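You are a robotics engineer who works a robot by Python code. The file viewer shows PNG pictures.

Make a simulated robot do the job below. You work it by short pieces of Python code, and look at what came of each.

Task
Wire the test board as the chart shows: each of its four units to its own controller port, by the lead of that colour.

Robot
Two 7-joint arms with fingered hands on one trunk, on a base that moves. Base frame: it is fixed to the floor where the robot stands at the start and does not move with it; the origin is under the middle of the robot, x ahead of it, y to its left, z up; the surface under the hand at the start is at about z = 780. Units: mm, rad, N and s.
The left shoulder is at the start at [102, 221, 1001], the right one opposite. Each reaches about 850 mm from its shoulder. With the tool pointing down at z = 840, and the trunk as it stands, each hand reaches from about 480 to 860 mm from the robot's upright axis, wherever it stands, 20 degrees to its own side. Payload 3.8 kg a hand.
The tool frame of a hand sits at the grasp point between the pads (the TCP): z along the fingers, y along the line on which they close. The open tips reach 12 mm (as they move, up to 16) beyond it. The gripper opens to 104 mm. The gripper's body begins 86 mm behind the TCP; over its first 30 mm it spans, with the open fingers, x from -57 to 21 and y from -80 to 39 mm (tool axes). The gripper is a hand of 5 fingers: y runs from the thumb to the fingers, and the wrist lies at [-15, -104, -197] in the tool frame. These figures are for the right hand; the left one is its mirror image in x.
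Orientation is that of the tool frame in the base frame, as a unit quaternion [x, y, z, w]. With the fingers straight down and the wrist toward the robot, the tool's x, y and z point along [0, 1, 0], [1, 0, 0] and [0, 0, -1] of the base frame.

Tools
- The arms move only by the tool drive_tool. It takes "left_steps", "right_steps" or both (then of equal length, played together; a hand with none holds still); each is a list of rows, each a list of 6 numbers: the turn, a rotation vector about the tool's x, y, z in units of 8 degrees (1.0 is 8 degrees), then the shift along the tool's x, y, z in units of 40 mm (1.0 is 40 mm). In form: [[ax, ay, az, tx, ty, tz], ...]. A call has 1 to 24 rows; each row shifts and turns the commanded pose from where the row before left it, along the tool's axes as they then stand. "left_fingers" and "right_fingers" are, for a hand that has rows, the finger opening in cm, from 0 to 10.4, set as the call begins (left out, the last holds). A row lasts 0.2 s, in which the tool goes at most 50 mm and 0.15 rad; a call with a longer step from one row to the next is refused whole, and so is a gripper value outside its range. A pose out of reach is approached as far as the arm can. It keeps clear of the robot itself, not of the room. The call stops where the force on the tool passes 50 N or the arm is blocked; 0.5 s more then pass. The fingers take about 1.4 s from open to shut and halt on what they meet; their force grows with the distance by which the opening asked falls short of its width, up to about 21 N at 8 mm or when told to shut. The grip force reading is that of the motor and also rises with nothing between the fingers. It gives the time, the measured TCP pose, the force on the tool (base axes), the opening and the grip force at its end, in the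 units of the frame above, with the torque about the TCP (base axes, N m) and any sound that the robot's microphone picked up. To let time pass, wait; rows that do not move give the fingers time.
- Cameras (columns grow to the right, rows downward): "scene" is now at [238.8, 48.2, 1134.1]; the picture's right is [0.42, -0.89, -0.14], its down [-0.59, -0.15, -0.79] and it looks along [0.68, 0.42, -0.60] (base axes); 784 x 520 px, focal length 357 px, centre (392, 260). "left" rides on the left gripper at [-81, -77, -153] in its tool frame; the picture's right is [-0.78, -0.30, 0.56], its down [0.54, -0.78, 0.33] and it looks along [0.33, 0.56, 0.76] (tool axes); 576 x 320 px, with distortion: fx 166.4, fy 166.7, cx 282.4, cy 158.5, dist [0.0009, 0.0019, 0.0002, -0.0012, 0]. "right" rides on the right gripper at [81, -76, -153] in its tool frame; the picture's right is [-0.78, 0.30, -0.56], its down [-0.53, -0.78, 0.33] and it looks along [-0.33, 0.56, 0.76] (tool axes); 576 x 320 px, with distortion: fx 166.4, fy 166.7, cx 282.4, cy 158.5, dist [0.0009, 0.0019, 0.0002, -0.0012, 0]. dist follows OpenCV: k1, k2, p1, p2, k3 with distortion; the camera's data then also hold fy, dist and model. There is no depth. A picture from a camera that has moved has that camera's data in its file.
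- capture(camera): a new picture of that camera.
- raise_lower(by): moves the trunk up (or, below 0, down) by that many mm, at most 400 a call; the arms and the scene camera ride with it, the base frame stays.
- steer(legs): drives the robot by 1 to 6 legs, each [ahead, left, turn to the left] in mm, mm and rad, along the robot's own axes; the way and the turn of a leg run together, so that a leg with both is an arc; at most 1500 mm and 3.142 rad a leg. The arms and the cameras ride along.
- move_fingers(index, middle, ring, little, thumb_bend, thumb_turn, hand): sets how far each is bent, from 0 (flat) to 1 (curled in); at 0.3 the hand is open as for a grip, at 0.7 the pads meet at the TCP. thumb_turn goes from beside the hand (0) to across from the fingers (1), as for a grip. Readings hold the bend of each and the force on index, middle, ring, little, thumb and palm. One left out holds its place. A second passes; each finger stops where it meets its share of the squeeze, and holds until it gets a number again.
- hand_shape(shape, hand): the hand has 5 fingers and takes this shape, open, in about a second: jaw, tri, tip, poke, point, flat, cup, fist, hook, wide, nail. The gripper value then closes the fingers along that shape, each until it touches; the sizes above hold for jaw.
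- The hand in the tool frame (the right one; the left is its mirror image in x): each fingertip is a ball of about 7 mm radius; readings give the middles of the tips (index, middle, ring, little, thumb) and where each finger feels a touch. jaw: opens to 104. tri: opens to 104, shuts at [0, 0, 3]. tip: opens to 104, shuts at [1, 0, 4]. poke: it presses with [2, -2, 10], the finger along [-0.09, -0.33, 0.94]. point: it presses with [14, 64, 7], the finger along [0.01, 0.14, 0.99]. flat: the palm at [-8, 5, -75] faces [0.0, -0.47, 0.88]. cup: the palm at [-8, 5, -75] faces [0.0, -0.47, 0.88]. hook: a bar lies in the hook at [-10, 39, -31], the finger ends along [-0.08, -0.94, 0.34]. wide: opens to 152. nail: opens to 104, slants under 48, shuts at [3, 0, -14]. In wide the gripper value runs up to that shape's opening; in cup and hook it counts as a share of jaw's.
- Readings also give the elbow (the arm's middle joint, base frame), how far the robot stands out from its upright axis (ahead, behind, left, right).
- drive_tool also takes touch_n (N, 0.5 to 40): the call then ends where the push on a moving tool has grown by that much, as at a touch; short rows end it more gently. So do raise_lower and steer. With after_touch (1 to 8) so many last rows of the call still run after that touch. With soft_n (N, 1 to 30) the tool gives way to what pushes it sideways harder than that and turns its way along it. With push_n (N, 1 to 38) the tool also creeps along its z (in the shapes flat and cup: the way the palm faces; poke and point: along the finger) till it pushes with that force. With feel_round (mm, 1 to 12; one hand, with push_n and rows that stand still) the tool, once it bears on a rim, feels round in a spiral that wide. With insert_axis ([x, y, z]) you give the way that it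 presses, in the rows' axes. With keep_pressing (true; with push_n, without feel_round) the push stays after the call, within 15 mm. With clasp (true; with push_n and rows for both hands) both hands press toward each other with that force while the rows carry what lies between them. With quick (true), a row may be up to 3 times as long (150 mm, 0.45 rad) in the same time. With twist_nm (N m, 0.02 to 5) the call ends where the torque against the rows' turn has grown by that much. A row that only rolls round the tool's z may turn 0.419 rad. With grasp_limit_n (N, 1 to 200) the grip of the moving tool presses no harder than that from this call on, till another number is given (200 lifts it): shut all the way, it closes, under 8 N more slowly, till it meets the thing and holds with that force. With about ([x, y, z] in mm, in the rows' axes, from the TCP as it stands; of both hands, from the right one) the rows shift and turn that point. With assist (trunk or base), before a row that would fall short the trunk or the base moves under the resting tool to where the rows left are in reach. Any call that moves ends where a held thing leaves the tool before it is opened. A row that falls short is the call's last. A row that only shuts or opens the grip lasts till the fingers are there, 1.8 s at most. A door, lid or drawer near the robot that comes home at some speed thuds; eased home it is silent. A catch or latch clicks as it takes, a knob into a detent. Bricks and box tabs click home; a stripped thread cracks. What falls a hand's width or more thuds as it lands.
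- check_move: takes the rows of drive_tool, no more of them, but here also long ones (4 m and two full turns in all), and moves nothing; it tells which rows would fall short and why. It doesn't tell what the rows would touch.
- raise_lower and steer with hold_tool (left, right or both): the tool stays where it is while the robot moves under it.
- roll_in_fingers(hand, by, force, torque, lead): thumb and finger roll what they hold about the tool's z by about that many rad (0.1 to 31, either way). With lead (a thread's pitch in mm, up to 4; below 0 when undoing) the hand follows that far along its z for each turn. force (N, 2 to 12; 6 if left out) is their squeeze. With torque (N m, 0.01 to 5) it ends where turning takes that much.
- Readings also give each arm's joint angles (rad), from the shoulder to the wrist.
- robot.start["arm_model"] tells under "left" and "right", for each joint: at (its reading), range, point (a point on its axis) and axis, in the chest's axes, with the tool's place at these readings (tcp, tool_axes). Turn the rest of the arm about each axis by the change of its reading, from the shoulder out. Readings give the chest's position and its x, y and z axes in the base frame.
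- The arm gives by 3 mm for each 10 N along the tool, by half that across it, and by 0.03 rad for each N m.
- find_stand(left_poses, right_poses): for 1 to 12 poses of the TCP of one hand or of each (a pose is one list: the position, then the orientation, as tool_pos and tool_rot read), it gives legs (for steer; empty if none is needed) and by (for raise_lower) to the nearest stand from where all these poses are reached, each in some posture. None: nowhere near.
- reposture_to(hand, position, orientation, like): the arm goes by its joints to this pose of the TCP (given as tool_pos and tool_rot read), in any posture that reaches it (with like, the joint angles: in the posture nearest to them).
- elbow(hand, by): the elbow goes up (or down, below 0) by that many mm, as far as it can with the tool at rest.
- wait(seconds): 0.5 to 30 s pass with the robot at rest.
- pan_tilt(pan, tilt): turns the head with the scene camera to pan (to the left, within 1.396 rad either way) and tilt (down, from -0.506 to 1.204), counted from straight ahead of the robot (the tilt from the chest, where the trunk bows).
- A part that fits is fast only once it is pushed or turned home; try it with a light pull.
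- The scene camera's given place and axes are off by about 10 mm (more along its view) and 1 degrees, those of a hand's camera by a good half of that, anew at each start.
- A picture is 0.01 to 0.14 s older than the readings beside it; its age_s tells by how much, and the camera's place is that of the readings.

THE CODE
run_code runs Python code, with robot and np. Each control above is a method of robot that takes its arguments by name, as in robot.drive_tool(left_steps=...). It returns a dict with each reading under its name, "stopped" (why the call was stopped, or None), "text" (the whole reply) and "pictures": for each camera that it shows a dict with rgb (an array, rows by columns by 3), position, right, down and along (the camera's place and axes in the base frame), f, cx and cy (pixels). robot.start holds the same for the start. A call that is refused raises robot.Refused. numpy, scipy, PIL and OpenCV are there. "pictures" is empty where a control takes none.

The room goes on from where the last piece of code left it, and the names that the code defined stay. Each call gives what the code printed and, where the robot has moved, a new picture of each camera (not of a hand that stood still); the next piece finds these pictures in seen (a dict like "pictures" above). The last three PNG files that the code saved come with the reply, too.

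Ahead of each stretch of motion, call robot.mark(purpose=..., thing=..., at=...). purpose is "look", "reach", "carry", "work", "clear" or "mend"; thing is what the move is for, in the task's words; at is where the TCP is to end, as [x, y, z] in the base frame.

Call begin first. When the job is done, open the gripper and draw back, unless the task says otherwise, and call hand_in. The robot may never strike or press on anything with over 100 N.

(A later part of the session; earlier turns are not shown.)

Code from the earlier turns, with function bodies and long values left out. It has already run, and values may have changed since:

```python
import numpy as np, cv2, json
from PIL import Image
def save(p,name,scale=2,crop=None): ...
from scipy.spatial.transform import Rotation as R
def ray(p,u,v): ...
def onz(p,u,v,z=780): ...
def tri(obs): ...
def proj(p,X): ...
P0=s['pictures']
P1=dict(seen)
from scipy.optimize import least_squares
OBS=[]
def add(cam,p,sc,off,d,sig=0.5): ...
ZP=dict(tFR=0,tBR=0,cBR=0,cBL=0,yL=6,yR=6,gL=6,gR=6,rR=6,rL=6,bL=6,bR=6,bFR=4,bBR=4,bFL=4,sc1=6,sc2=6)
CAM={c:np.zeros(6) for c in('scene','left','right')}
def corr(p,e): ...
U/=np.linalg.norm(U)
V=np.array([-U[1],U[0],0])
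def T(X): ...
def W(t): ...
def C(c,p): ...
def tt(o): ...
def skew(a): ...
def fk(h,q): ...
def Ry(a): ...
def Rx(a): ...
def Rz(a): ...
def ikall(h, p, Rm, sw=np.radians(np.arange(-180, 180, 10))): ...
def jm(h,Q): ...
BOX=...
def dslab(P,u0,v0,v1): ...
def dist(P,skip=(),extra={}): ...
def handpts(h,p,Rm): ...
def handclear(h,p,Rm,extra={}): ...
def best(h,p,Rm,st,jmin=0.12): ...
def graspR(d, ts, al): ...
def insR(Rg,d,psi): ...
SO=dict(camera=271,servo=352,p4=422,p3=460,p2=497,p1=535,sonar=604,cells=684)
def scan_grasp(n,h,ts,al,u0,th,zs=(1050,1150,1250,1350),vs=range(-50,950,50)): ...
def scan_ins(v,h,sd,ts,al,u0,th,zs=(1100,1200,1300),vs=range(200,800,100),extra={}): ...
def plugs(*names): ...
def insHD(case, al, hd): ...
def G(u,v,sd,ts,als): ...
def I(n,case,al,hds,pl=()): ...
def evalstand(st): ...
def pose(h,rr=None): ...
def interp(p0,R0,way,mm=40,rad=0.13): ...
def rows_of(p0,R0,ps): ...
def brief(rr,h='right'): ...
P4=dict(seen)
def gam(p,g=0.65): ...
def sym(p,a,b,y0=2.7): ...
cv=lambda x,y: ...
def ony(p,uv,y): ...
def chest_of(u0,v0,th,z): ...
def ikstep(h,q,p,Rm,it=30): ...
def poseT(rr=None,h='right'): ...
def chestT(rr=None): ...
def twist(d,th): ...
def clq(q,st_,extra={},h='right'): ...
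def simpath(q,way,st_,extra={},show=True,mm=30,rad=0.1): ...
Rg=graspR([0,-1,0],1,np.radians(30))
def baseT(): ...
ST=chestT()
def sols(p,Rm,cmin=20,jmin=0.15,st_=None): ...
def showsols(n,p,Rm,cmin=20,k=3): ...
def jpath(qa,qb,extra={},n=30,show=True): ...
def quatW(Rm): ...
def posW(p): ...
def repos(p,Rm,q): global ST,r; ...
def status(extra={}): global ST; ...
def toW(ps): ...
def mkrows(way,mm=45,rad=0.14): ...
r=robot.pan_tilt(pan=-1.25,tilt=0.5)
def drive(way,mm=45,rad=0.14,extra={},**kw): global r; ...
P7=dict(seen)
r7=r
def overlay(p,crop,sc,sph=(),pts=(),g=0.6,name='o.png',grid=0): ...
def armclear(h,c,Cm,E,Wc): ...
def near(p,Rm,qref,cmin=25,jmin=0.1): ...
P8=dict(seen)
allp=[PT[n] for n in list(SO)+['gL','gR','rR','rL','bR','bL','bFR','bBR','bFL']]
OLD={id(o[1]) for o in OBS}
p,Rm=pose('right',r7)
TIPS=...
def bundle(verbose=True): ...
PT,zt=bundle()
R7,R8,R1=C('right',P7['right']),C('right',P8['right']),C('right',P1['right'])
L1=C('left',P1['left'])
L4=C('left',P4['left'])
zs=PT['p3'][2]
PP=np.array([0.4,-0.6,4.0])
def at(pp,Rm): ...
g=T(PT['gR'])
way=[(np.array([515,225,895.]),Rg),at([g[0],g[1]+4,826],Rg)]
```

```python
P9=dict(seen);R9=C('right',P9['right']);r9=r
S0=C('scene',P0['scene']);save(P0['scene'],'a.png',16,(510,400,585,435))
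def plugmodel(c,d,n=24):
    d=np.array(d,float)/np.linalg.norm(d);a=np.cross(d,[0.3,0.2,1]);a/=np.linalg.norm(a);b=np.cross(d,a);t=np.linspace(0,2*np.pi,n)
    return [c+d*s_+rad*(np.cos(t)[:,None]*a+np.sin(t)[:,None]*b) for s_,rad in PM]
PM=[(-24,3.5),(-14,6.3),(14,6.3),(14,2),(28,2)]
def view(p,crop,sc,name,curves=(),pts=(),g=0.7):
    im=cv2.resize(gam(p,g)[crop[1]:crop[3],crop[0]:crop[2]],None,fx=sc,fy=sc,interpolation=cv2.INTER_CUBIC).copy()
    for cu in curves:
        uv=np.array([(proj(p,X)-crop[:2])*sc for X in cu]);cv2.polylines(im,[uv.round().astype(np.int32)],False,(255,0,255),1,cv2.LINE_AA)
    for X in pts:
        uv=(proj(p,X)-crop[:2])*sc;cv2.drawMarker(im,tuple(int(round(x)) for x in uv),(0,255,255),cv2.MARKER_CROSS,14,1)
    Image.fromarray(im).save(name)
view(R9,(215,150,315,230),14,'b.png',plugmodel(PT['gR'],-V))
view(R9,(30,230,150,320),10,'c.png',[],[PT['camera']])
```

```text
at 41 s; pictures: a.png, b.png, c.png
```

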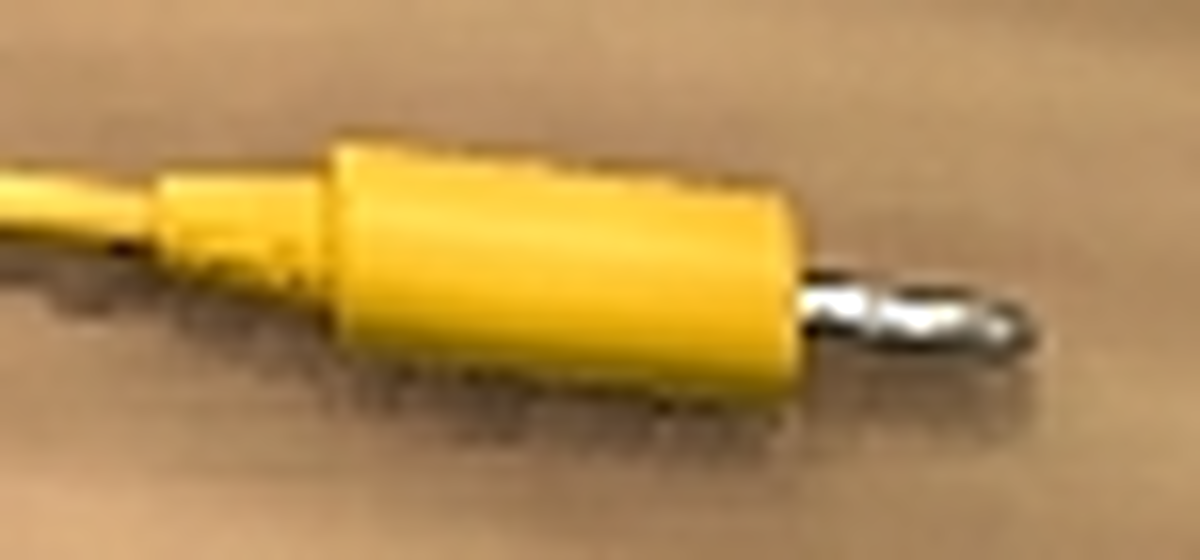

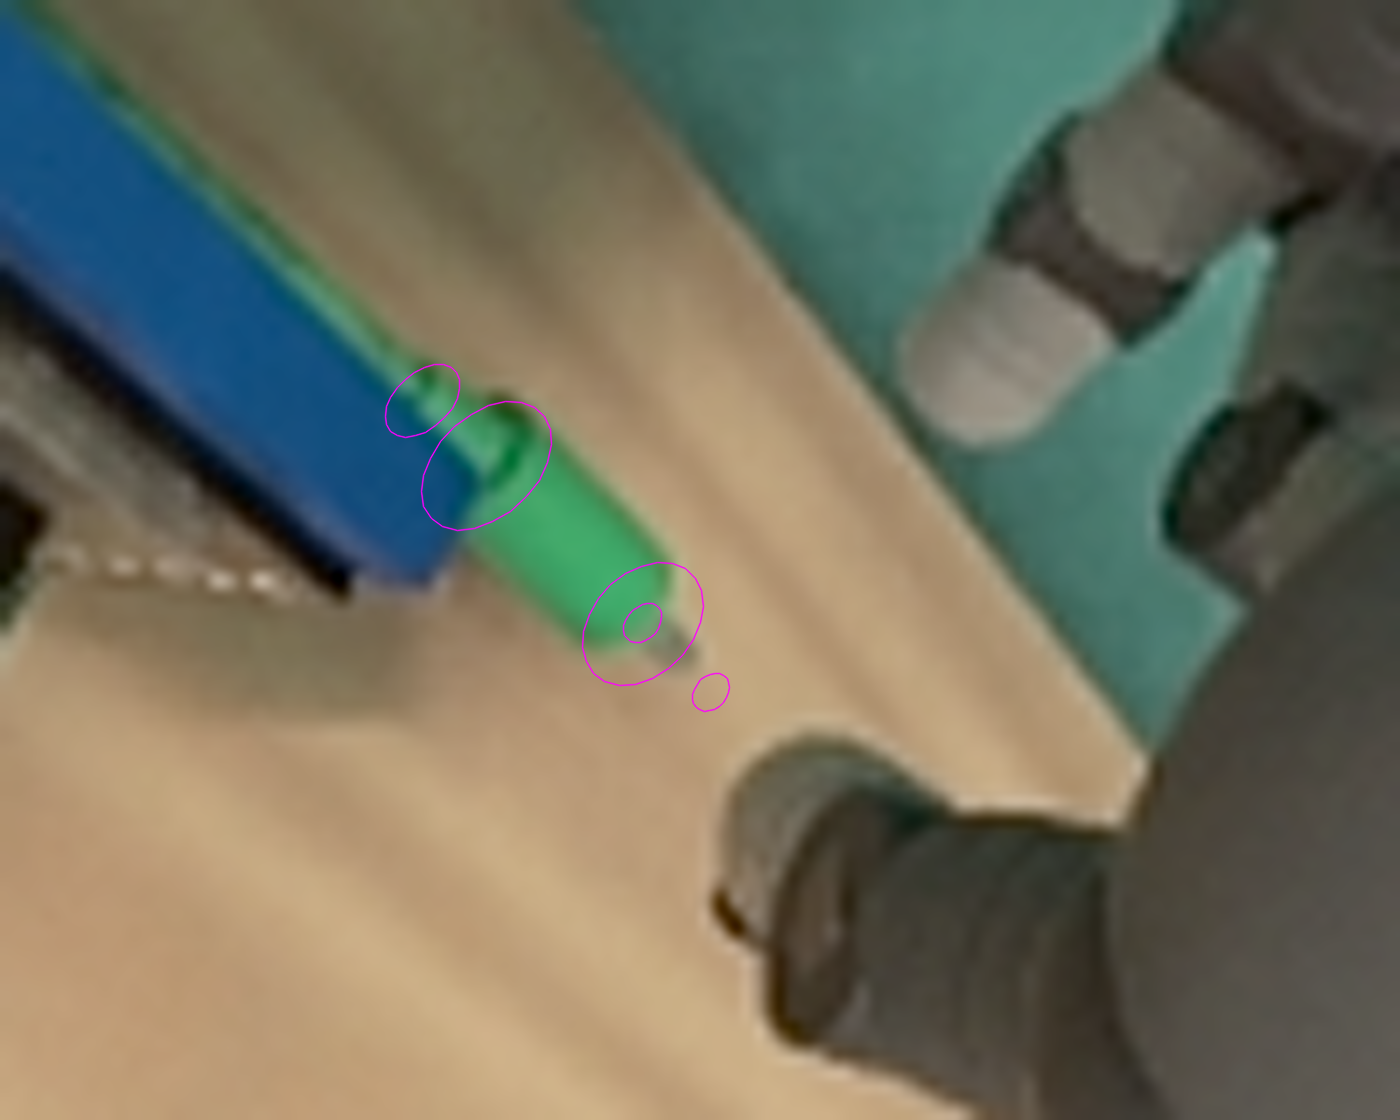

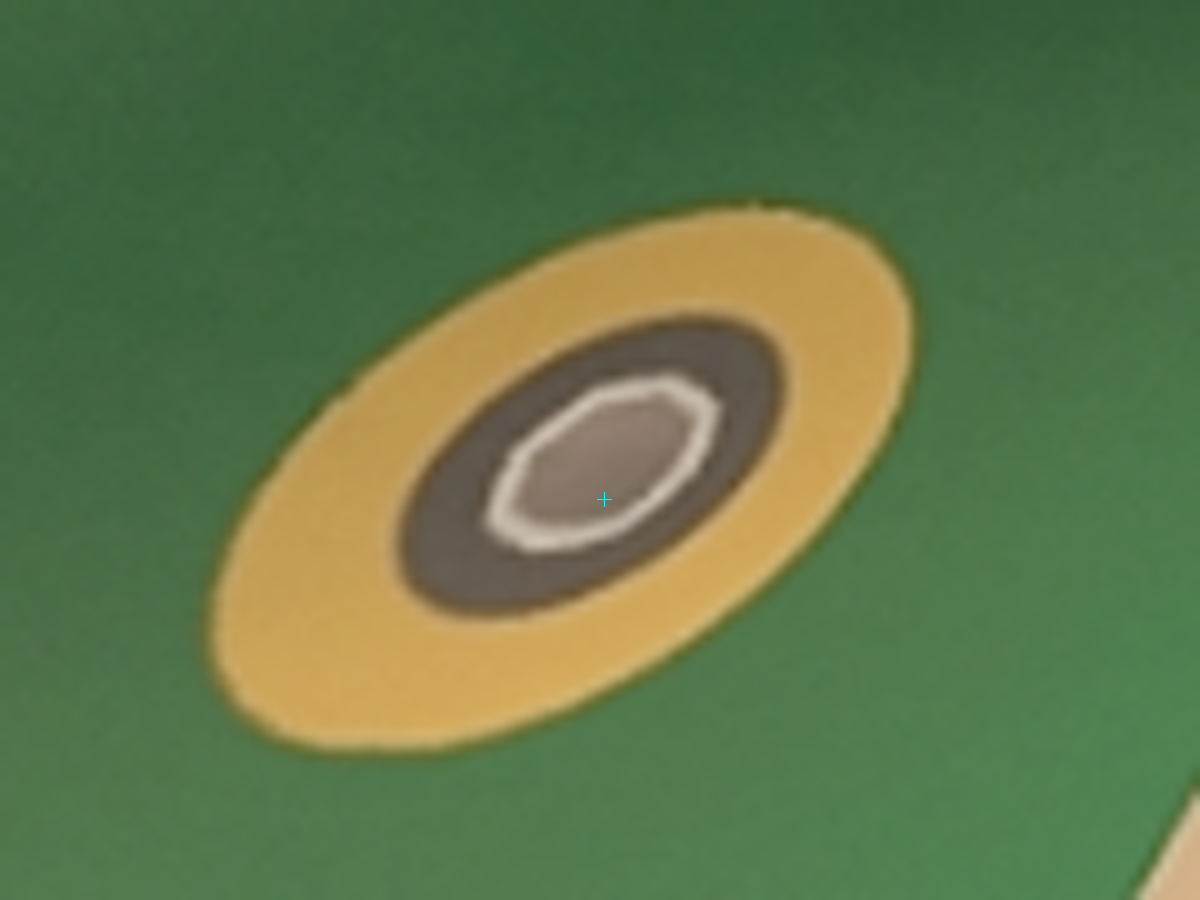

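```python
f=lambda x,y:T(onz(S0,510+x/16,400+y/16,789))
print([f(*a) for a in[(160,222),(335,243),(785,298),(1038,332)]])
o,d1=ray(S0,510+560/16,400+162/16);o,d2=ray(S0,510+560/16,400+375/16);print('dia',np.arccos(d1@d2)*np.linalg.norm(W(f(560,270))-o))
add('right',P9['right'],10,(30,230),dict(camera=(603,462)),0.5)
add('right',P9['right'],14,(215,150),dict(gR=(555,528)),0.4)
PT,zt=bundle();R9=C('right',P9['right'])
print({n:T(PT[n]).round(1).tolist() for n in ['camera','gR']})
PM=[(-23,2.7),(-13,3.4),(-13,6),(13,6),(13,2),(27,2)]
view(R9,(215,150,315,230),14,'b.png',plugmodel(PT['gR'],-V))
print('cam module',tt([(R9,150,153),(C('right',P8['right']),1420/6,100+595/6)]),tt([(R9,211,146),(C('right',P8['right']),1530/6,100+597/6)]))
```

```text
[array([ 29.3,  78.5, 789. ]), array([ 29.4,  68.3, 789. ]), array([ 29.8,  43. , 789. ]), array([ 29.8,  29.3, 789. ])]
dia 11.982582667278374
cost 51.8 zt 783.8 off [ 0.3  1.5 -2.  -0.6] right cam [  0.6  -2.4   5.3 -13.3   2.9 -13.5]
[] tips [-0.1 -0.8  0.1  0.5]
{'camera': [433.7, 271.1, 820.0], 'gR': [532.0, 166.3, 788.6]}
cam module (array([483.7, 289.6, 828. ]), [0.1, 0.1]) (array([486.1, 289.3, 868.9]), [0.6, 0.6])
at 41 s; pictures: b.png
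```

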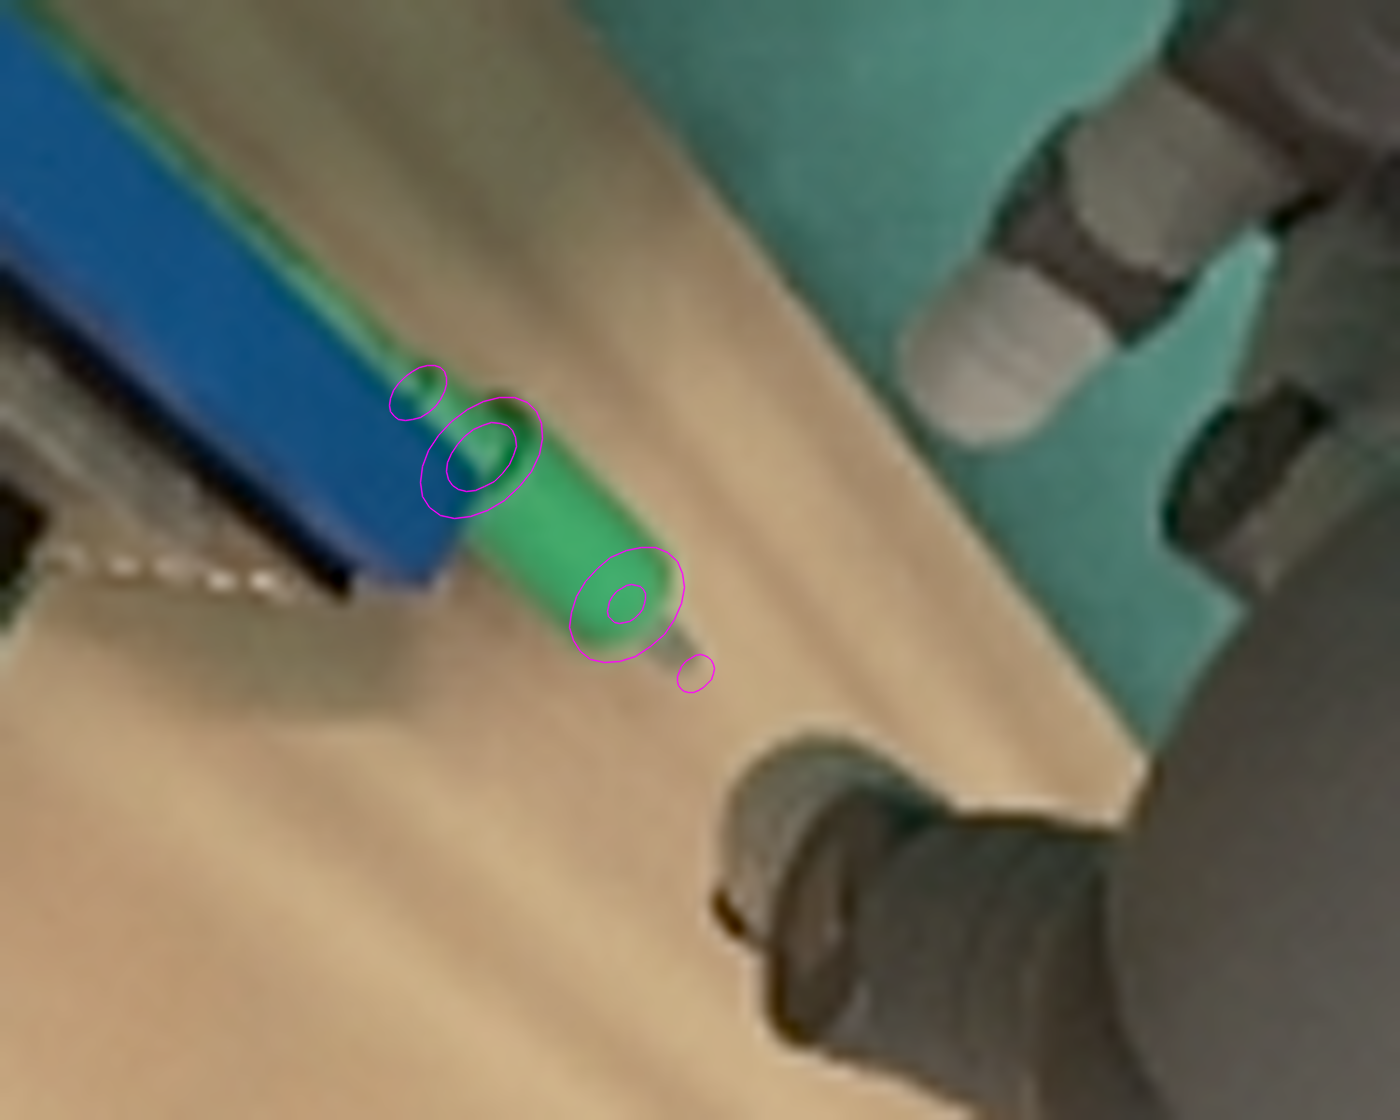

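```python
PM=[(-22.5,2.7),(-12.5,3.4),(-12.5,6),(12.5,6),(12.5,2),(26,2)]
def run(ps,extra={},**kw):
    global r
    p0,R0_=poseT();rows=rows_of(p0,R0_,ps);assert len(rows)<=24,len(rows)
    r=robot.drive_tool(right_steps=rows,**kw);status(extra)
    p,Rm=poseT();print('   pinch',p+Rm@PP,'err',p-ps[-1][0],'rot %.3f'%np.linalg.norm(R.from_matrix(Rm.T@ps[-1][1]).as_rotvec()))
Rg=graspR([0,-1,0],1,np.radians(33));gp=np.array([531.8,170.5,0])
p0,R0_=poseT()
ps=interp(p0,R0_,[at(gp+[0,0,808],Rg),at(gp+[0,0,795],Rg)],8)+[at(gp+[0,0,z],Rg) for z in np.arange(794,784.9,-1)]
print(handclear('right',*at(gp+[0,0,789],Rg)))
run(ps,touch_n=2.0)
print(r['right_fingertips'])
```

```text
(5.75682735937486, 'fcam', 15)
stop: stopped in row 14 (right hand): the force on the tool changed by as much as was asked; the commanded pose now lies on the row's line, as far along as the tool got t 44.8 tcpT [533.5 170.1 793.4] z-axis [-0.0, -0.55, -0.84] F [ 0.6 -0.7  1. ] w 27.4 grip 0.1 [0.1, 0.0, 0.0, 0.0, 0.6, 0.0]
   q [1.052, 1.929, -2.414, 1.351, -2.688, 0.478, -1.276] elbow [ 265.2  302.1 1247.1] armcl 53 hand 6 ('fcam', 15) chest [-212.2  459.9 1223.1]
   ['stops so far: 1', "stopped in row 14 (right hand): the force on the tool changed by as much as was asked; the commanded pose now lies on the row's line, as far along as the tool got"]
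   pinch [532.9 168.2 789.8] err [ 1.1 -2.3  4.8] rot 0.003
[[0.2, 21.0, 4.0], [-9.0, -3.9, -47.4], [-25.3, -7.0, -56.3], [-35.1, -8.5, -61.9], [0.2, -22.3, 3.6]]
at 45 s; pictures: scene, right
```

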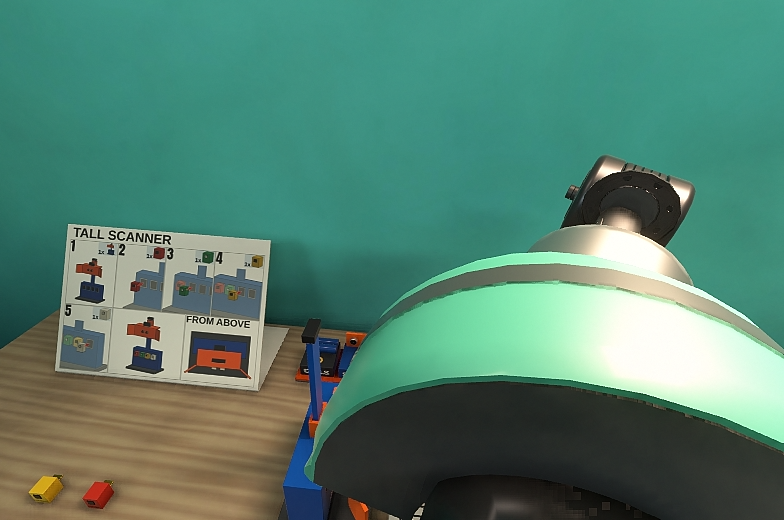

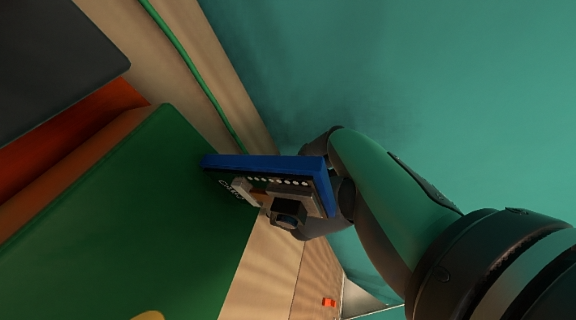

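```python
r=robot.drive_tool(right_steps=[[0,0,0,0,0,0]]*2,right_fingers=0);status();print(r['right_fingertips'],r['right_bend'])
if r['right_gripper_width']>6:
    robot.mark(purpose="carry",thing="green lead to the CAMERA socket",at=posW([434,271,838]))
    p0,R0_=poseT()
    run(interp(p0,R0_,[(p0+[0,0,12],R0_)],6)+interp(p0+[0,0,12],R0_,[(p0+[-8,-35,85],R0_)],25));print(r['right_fingertips'])
```

```text
stop: None t 45.7 tcpT [534.9 170.2 792.2] z-axis [0.0, -0.55, -0.84] F [1.4 0.5 4. ] w 7.0 grip 0.0 [3.4, 0.0, 0.0, 0.1, 0.3, 0.1]
   q [1.054, 1.93, -2.414, 1.351, -2.691, 0.48, -1.274] elbow [ 265.2  302.1 1247.1] armcl 53 hand 6 ('fcam', 15) chest [-212.5  460.1 1223.1]
   ['stops so far: 1']
[[1.1, 12.4, 5.3], [-9.0, -3.9, -47.4], [-25.3, -7.0, -56.3], [-35.1, -8.5, -61.9], [-0.2, -13.4, 3.7]] [0.64, 0.93, 0.95, 0.96, 0.66, 1.0]
stop: None t 47.4 tcpT [525.2 137.1 877.3] z-axis [0.0, -0.55, -0.84] F [ 1.  -0.8 -0.7] w 0.0 grip 21.0 [0.0, 0.0, 0.0, 0.0, 0.0, 0.0]
   q [0.817, 2.176, -2.166, 1.511, -2.634, 0.403, -1.428] elbow [ 234.5  280.4 1318. ] armcl 127 hand 28 ('wall', 1) chest [-212.5  459.9 1223.1]
   ['stops so far: 1']
   pinch [524.6 135.3 873.7] err [-1.7  1.9  0.1] rot 0.002
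[[2.1, 3.0, 3.8], [-9.0, -3.8, -50.0], [-24.7, -7.0, -58.2], [-36.2, -7.7, -64.2], [-1.9, -6.6, 3.2]]
at 48 s; pictures: scene, right
```

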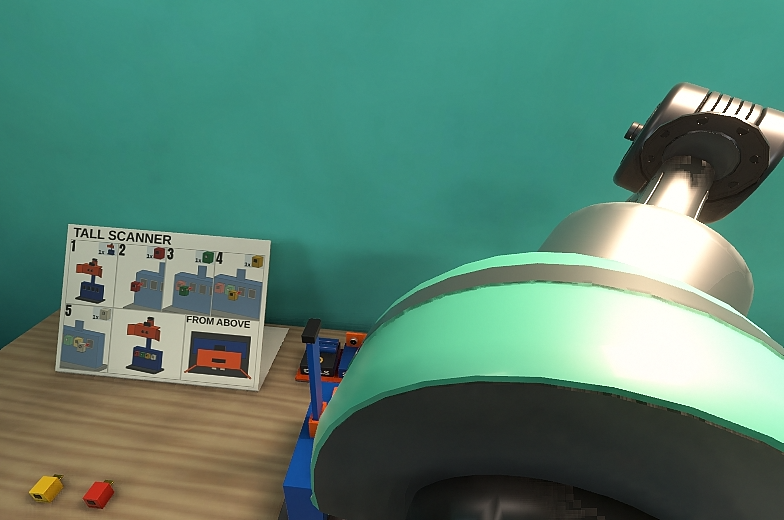

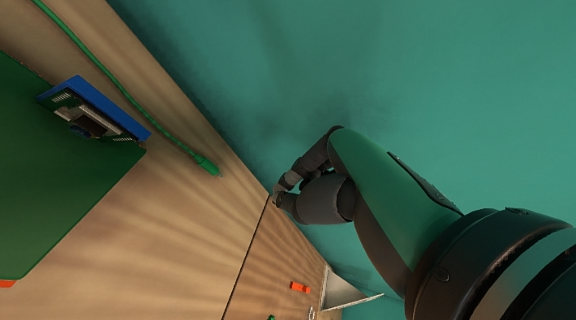

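```python
P10=dict(seen);R10=C('right',P10['right'])
ZT=782.7
view(R10,(170,130,250,200),14,'b.png',plugmodel(W([531.8,167.3,ZT+6]),-V))
```

```text
at 48 s; pictures: b.png
```

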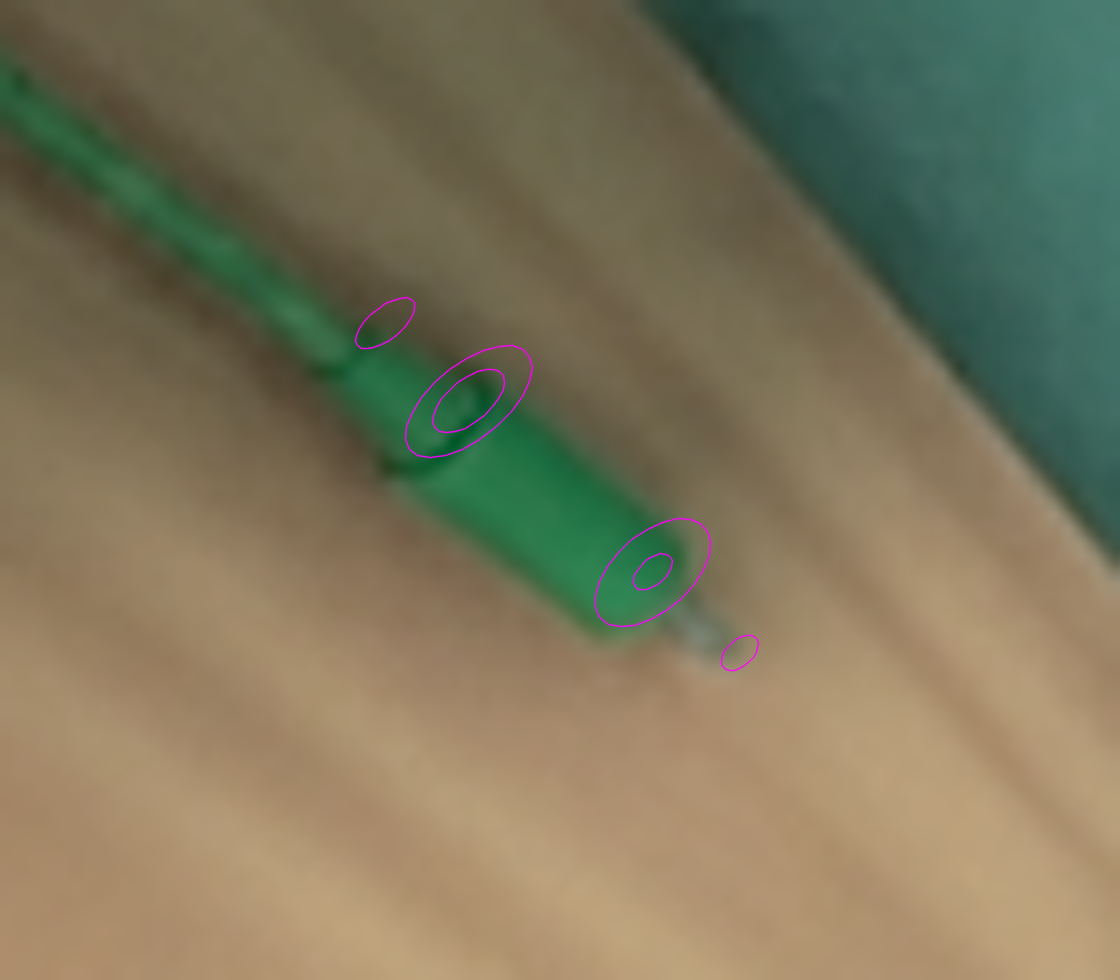

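```python
def plugfit(p,crop,sc,rear,front,tip=None,z=None):
    z=z or ZT+6;f=lambda a:T(onz(p,crop[0]+a[0]/sc,crop[1]+a[1]/sc,z))
    a,b=f(rear),f(front);d=(f(tip) if tip else b)-a;d/=np.linalg.norm(d);print('rear',a,'front',b,'len %.1f'%np.linalg.norm(b-a),'dir',d.round(3).tolist());return (a+b)/2,d
c,d=plugfit(R10,(170,130),14,(440,420),(632,586),(718,652))
def leanR(Rm,d,deg):
    # positive: index side (tool +y) raised
    ax=np.array(d,float);s_=np.sign(np.cross(ax,Rm[:,1])[2]);return R.from_rotvec(ax*s_*np.radians(deg)).as_matrix()@Rm
Rg=leanR(graspR(d,1,np.radians(33)),d,3);gp=(c-2.5*d)*[1,1,0]
robot.mark(purpose="mend",thing="green lead, pinch again",at=posW(gp+[0,0,793]))
p0,R0_=poseT()
ps=interp(p0,R0_,[at(gp+[0,-6,825],Rg)],25)+[at(gp+[0,0,z],Rg) for z in(812,803,798)]
run(ps,right_fingers=2.4)
run([at(gp+[0,0,z],Rg) for z in np.arange(796,786,-1.)],touch_n=1.5);print(r['right_fingertips'])
if r['stopped']:
    r=robot.drive_tool(right_steps=[[0,0,0,0,0,0]]*6,right_fingers=0);status();print(r['right_fingertips'],r['right_bend'])
```

```text
rear [528.9 180.8 788.7] front [529.5 155.8 788.7] len 25.0 dir [0.041, -0.999, 0.0]
stop: None t 49.2 tcpT [531.  170.5 802.9] z-axis [0.07, -0.54, -0.84] F [-0.4 -0.  -0.5] w 24.6 grip 0.1 [0.0, 0.0, 0.0, 0.0, 0.0, 0.0]
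   q [1.134, 2.032, -2.414, 1.428, -2.861, 0.539, -1.243] elbow [ 248.5  280.4 1256.6] armcl 65 hand 13 ('fcam', 5) chest [-212.3  460.4 1223.5]
   ['stops so far: 1']
   pinch [530.6 168.6 799.3] err [ 1.5 -2.2  1.3] rot 0.001
stop: stopped in row 9 (right hand): the force on the tool changed by as much as was asked; the commanded pose now lies on the row's line, as far along as the tool got t 51.5 tcpT [527.3 173.  792.8] z-axis [0.07, -0.54, -0.84] F [-0.2  0.5  1.2] w 25.4 grip 0.1 [0.0, 0.0, 0.0, 0.0, 0.9, 0.0]
   q [1.264, 2.058, -2.475, 1.412, -2.861, 0.565, -1.321] elbow [ 244.9  265.9 1245.5] armcl 59 hand 6 ('fcam', 15) chest [-212.   459.2 1225.8]
   ['stops so far: 1', "stopped in row 9 (right hand): the force on the tool changed by as much as was asked; the commanded pose now lies on the row's line, as far along as the tool got"]
   pinch [526.9 171.1 789.2] err [-2.2  0.3  2.2] rot 0.001
[[0.1, 18.4, 3.3], [-8.9, -2.6, -47.5], [-25.3, -6.7, -55.1], [-35.8, -7.2, -61.6], [-1.4, -19.7, 2.5]]
stop: None t 53.9 tcpT [527.3 173.  793.1] z-axis [0.07, -0.54, -0.84] F [ 0.8 -0.2  2.3] w 7.6 grip 9.5 [8.0, 0.0, 0.0, 0.0, 7.2, 0.0]
   q [1.265, 2.059, -2.475, 1.414, -2.862, 0.567, -1.319] elbow [ 243.7  268.4 1244.6] armcl 59 hand 6 ('fcam', 15) chest [-212.1  459.3 1225.8]
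   ['stops so far: 1']
[[2.4, 8.4, 4.4], [-9.3, -3.1, -57.0], [-25.6, -5.1, -64.4], [-36.7, -7.2, -69.7], [-0.1, -11.0, 0.7]] [0.68, 1.0, 1.0, 1.0, 0.66, 1.0]
at 54 s; pictures: scene, right
```

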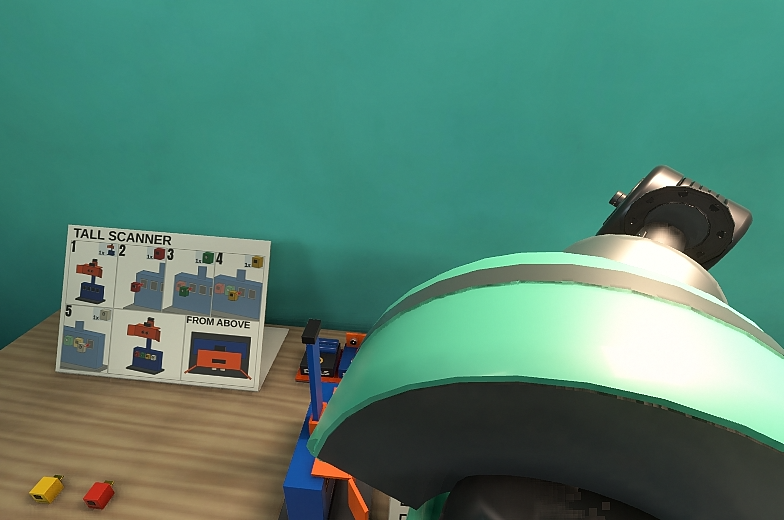

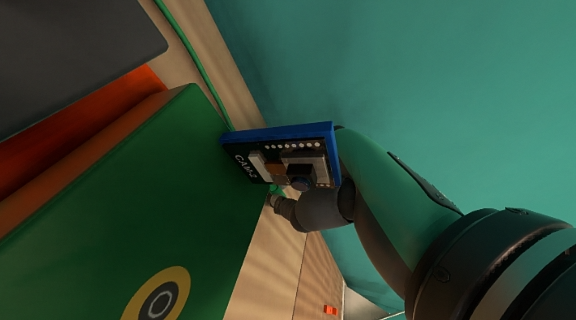

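```python
robot.mark(purpose="carry",thing="green lead to the CAMERA socket",at=posW([434,271,838]))
p0,R0_=poseT()
run(interp(p0,R0_,[(p0+[0,0,10],R0_)],3)+interp(p0+[0,0,10],R0_,[(p0+[0,-6,40],R0_)],8));print(r['right_fingertips'])
pic=robot.capture(camera='right')['pictures']['right'];Rc=C('right',pic)
p,Rm=pose('right')
view(Rc,(235,145,325,225),14,'b.png',[],[p+Rm@r['right_fingertips'][i] for i in(0,4)],g=0.6)
```

```text
stop: None t 55.9 tcpT [527.1 169.1 833.1] z-axis [0.07, -0.54, -0.84] F [-0.4  0.2 -0.1] w 7.5 grip 9.3 [7.4, 0.0, 0.1, 0.0, 7.1, 0.1]
   q [1.124, 2.161, -2.299, 1.51, -2.801, 0.557, -1.428] elbow [ 231.4  260.9 1275.2] armcl 95 hand 28 ('wall', 1) chest [-212.   459.4 1226.1]
   ['stops so far: 1']
   pinch [526.8 167.2 829.5] err [-0.2  2.1  0. ] rot 0.000
[[2.4, 8.4, 4.4], [-9.1, -2.4, -58.2], [-25.3, -5.3, -64.6], [-37.1, -6.2, -70.2], [0.2, -10.3, 2.2]]
at 56 s; pictures: scene, right, b.png
```

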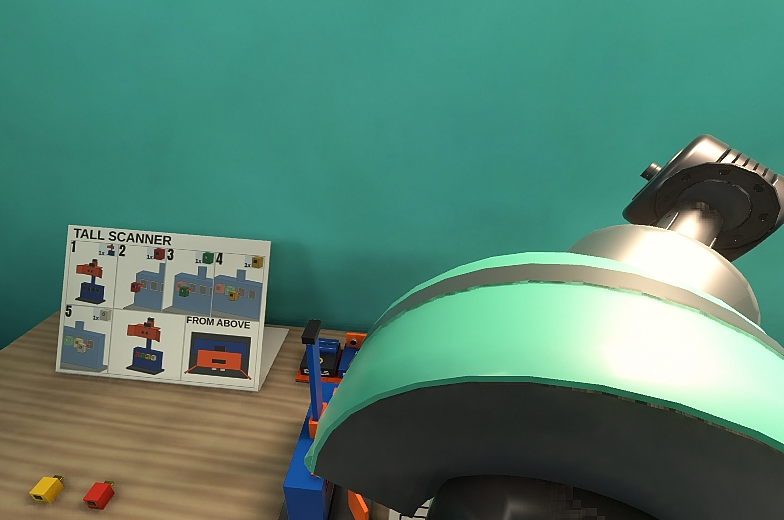

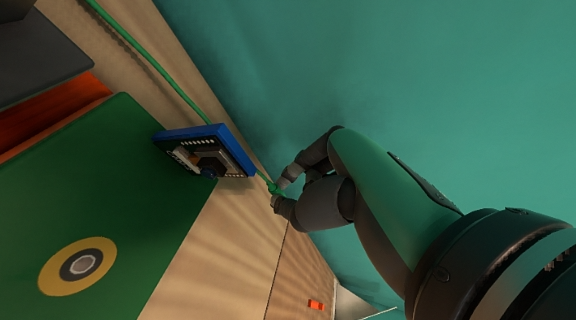

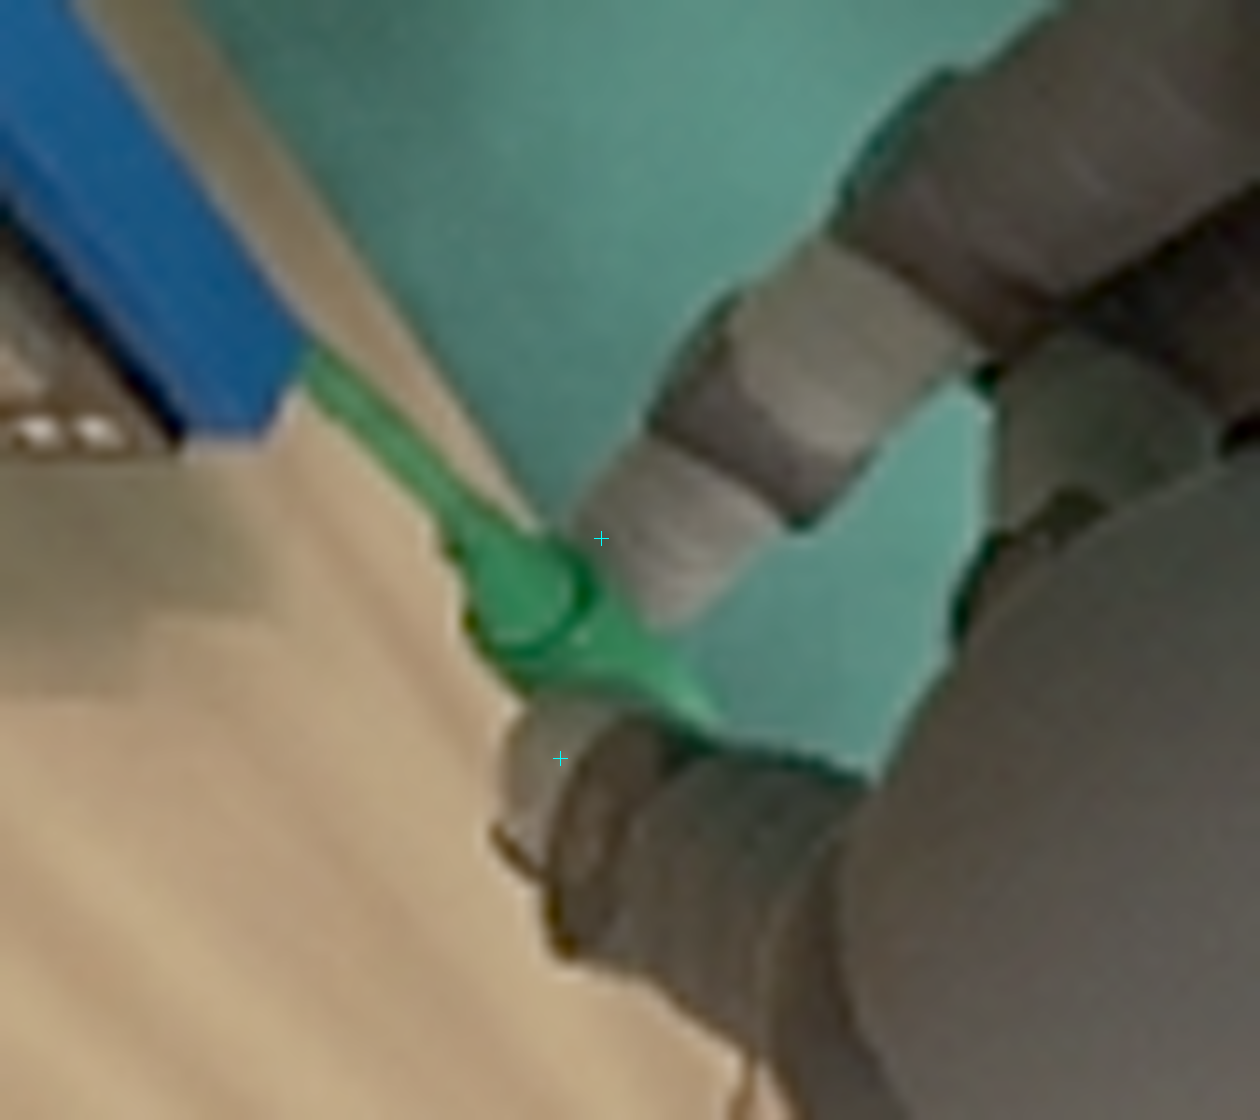

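```python
def toolcam(p,rr=None):
    # the corrected camera in the tool frame
    pp,Rm=pose('right',rr);q=dict(C('right',p))
    q['position']=Rm.T@(q['position']-pp)
    for k in('right','down','along'): q[k]=Rm.T@q[k]
    return q
Tc=toolcam(pic);print(Tc['position'],Tc['along'].round(3).tolist())
ft=np.array(r['right_fingertips']);mid=(ft[0]+ft[4])/2;print(mid)
a0=np.array([-np.cos(np.radians(33)),0,np.sin(np.radians(33))])
def avg(n=4):
    ps=[robot.capture(camera='right')['pictures']['right'] for _ in range(n)];q=dict(ps[0]);q['rgb']=np.mean([p['rgb'].astype(float) for p in ps],0).round().astype(np.uint8);return q
pic=avg();Tc=toolcam(pic)
view(Tc,(255,170,300,210),28,'b.png',plugmodel(mid+2.5*a0,a0),[ft[0],ft[4]],g=0.55)
view(Tc,(255,170,300,210),28,'a.png',g=0.55)
```

```text
[  78.1  -71.5 -151.5] [-0.341, 0.548, 0.764]
[ 1.3 -1.   3.3]
at 56 s; pictures: b.png, a.png
```

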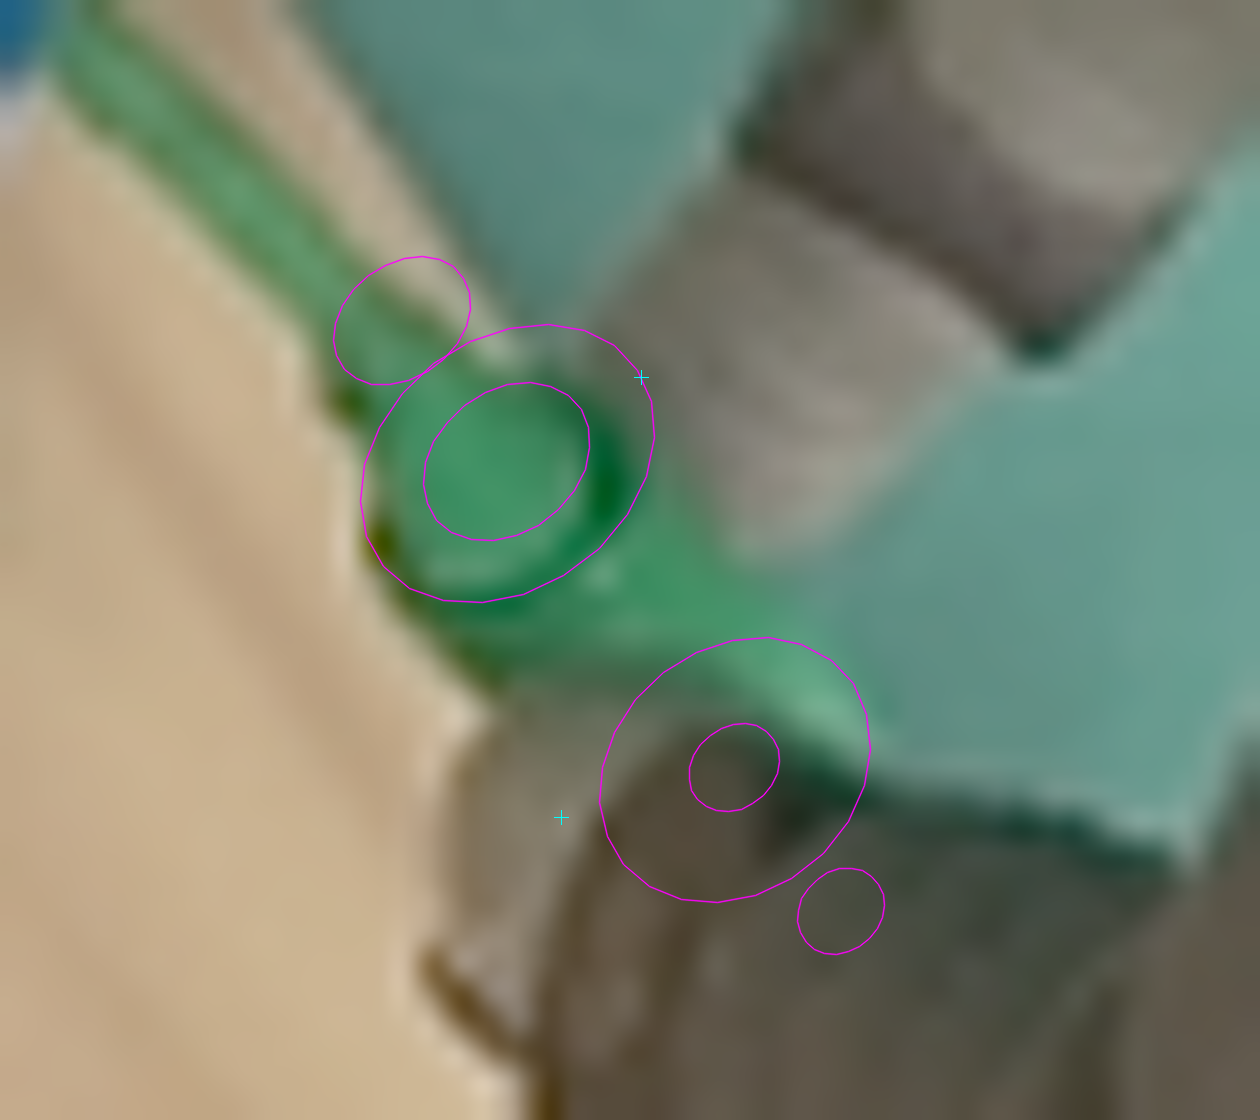

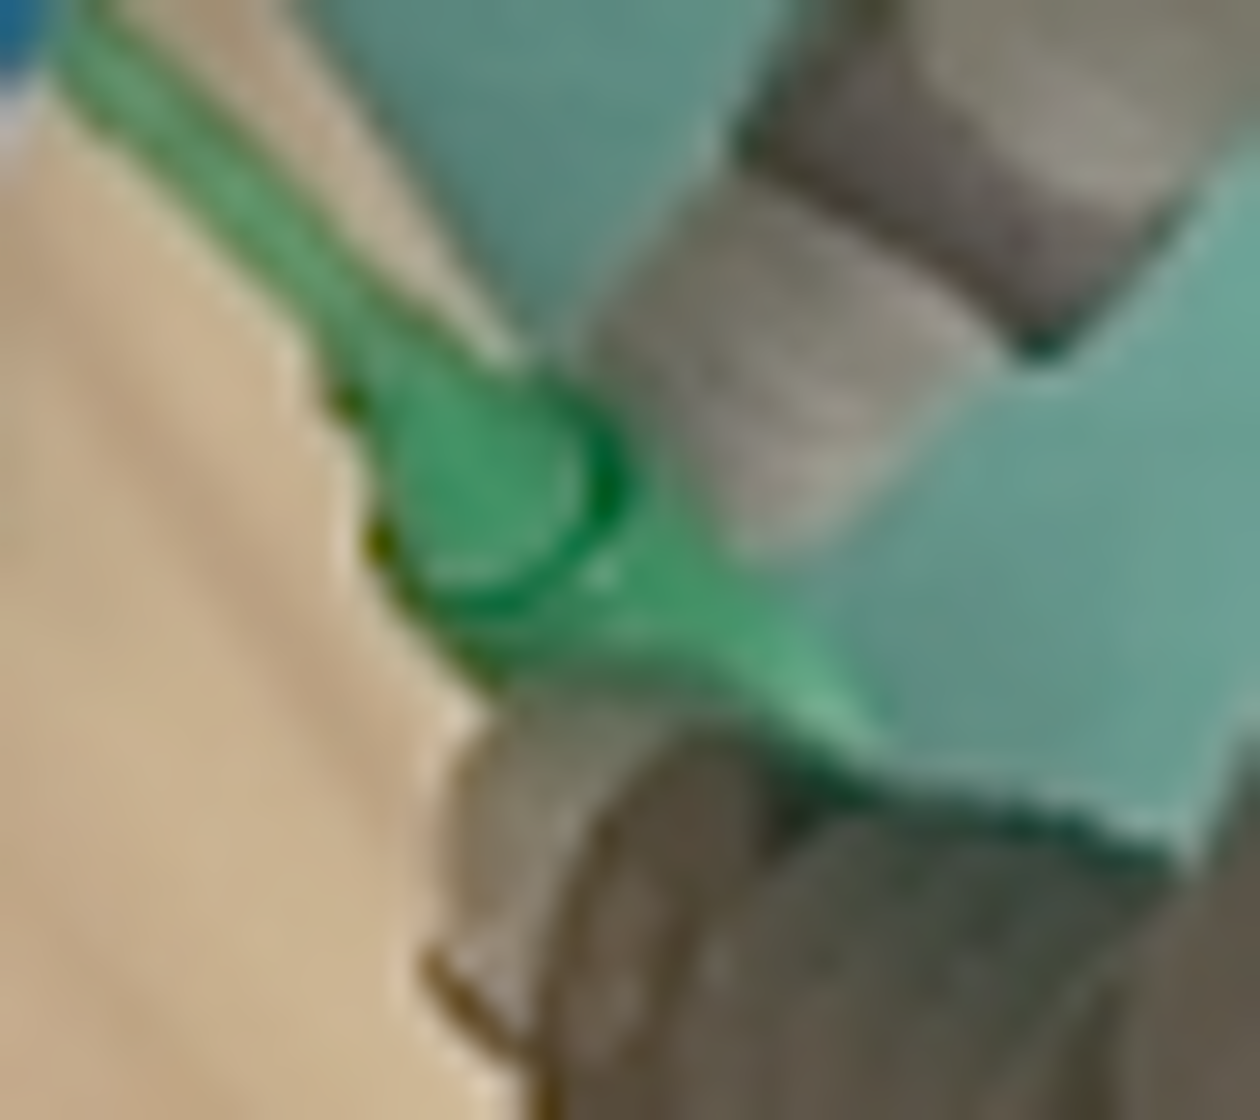

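```python
qnow=np.array(r['right_joint angles'])
for al1,al2,yaw in[(10,-10,0),(15,0,-0.3),(10,-10,-0.5),(20,10,-0.6)]:
    print(al1,al2,yaw)
    way=[(np.array([505,100,950.]),Rz(yaw/2)@graspR([0,-1,0],1,np.radians(al1))),(np.array([475,20,1080.]),Rz(yaw)@graspR([0,-1,0],1,np.radians(al2)))]
    q=simpath(qnow,way,ST)
for hd in(130,140,150,160):
    Ri=insHD(1,28,hd);print(hd,handclear('right',*at([433.7,271,836],Ri)));showsols('I',*at([433.7,271,836],Ri))
```

```text
10 -10 0
   -> [505. 100. 950.] q [0.81, 2.4, -2.25, 1.4, -2.56, -0.22, -1.39] elbow [ 184.8  250.9 1358.4] arm 121 (end 148) hand 33 ('wall', 1) err 0.0
   -> [ 475.   20. 1080.] q [0.98, 2.43, -2.54, 0.77, -2.59, -1.07, -1.09] elbow [ 167.2  222.7 1333.6] arm 153 (end 178) hand 54 ('wall', 1) err 0.0
15 0 -0.3
   -> [505. 100. 950.] q [0.64, 2.34, -2.2, 1.48, -2.31, -0.06, -1.44] elbow [ 206.5  282.6 1370.6] arm 122 (end 141) hand 32 ('wall', 1) err 0.0
   -> [ 475.   20. 1080.] q [0.54, 2.39, -2.49, 1.19, -2.27, -0.7, -1.08] elbow [ 192.6  288.4 1392.9] arm 147 (end 177) hand 53 ('wall', 1) err 0.0
10 -10 -0.5
   -> [505. 100. 950.] q [0.57, 2.3, -2.22, 1.45, -2.18, -0.14, -1.37] elbow [ 216.5  293.8 1369.1] arm 123 (end 139) hand 32 ('wall', 1) err 0.0
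   -> [ 475.   20. 1080.] q [0.56, 2.39, -2.54, 1.19, -2.2, -0.71, -0.89] elbow [ 191.1  284.  1390.3] arm 147 (end 185) hand 53 ('wall', 1) err 0.0
20 10 -0.6
   -> [505. 100. 950.] q [0.41, 2.25, -2.1, 1.5, -1.83, 0.05, -1.67] elbow [ 233.5  322.9 1371.8] arm 120 (end 127) hand 31 ('wall', 1) err 0.0
   -> [ 475.   20. 1080.] q [-0.07, 2.12, -2.42, 1.33, -1.89, -0.66, -0.89] elbow [ 263.9  383.2 1360.8] arm 130 (end 148) hand 48 ('wall', 2) err 0.0
130 (7.951869507544277, 'board', 10)
I 16
     [-0.57, 1.7, -0.66, 1.52, -1.66, 1.43, 1.07] cl 36 E [ 303.3  408.3 1225.3] 8
     [-0.57, 1.7, -0.66, 1.52, 1.48, -1.43, -2.07] cl 36 E [ 303.3  408.3 1225.3] 8
140 (13.136237949792203, 'board', 10)
I 20
     [-0.52, 1.74, -0.78, 1.66, -1.82, 1.36, 1.15] cl 25 E [ 303.4  411.8 1236.4] 10
     [-0.52, 1.74, -0.78, 1.66, 1.32, -1.36, -1.99] cl 25 E [ 303.4  411.8 1236.4] 10
150 (13.597309093002536, 'board', 3)
I 22
     [-0.48, 1.77, -0.88, 1.78, -2.01, 1.32, 1.23] cl 37 E [ 303.1  411.9 1242.9] 11
     [-0.48, 1.77, -0.88, 1.78, 1.13, -1.32, -1.91] cl 37 E [ 303.1  411.9 1242.9] 11
160 (13.597309093002536, 'board', 3)
I 22
     [-0.62, 1.8, -0.84, 1.87, -2.19, 1.28, 1.35] cl 57 E [ 303.9  422.  1246. ] 11
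     [-0.62, 1.8, -0.84, 1.87, 0.95, -1.28, -1.79] cl 57 E [ 303.9  422.  1246. ] 11
at 56 s; pictures: none, as the robot has not moved
```

```python
way=[(np.array([505,100,950.]),Rz(-0.3)@graspR([0,-1,0],1,np.radians(18))),(np.array([478,20,1080.]),Rz(-0.6)@graspR([0,-1,0],1,np.radians(0)))]
simpath(r['right_joint angles'],way,ST)
p0,R0_=poseT();run(interp(p0,R0_,way,18,0.1));print(r['right_fingertips'])
pic=avg();Tc=toolcam(pic);view(Tc,(255,170,300,210),20,'a.png',g=0.55)
```

```text
-> [505. 100. 950.] q [0.39, 2.24, -2.12, 1.5, -1.88, -0.01, -1.58] elbow [ 235.3  325.3 1371. ] arm 120 (end 129) hand 32 ('wall', 1) err 0.0
   -> [ 478.   20. 1080.] q [0.18, 2.19, -2.54, 1.28, -1.91, -0.71, -0.89] elbow [ 243.9  348.7 1375. ] arm 134 (end 165) hand 50 ('wall', 2) err 0.0
stop: stopped in row 8 (right hand): the held thing left the tool; the commanded pose is now the measured one t 57.8 tcpT [512.  117.7 917.2] z-axis [-0.05, -0.37, -0.93] F [-1.  -0.   0.7] w 0.0 grip 4.3 [0.0, 0.0, 0.1, 0.1, 0.0, 0.0]
   q [0.74, 2.299, -2.131, 1.525, -2.271, 0.255, -1.539] elbow [ 213.   273.3 1352.1] armcl 130 hand 40 ('wall', 1) chest [-211.7  458.7 1226.1]
   ['heard: thud', 'stops so far: 1', 'stopped in row 8 (right hand): the held thing left the tool; the commanded pose is now the measured one']
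   pinch [511.2 116.7 913.3] err [  34.    97.7 -162.8] rot 0.540
[[2.1, 5.4, 4.7], [-8.5, -4.1, -47.4], [-25.2, -7.1, -55.9], [-35.7, -7.9, -61.9], [0.4, -7.8, 3.3]]
at 58 s; pictures: scene, right, a.png
```

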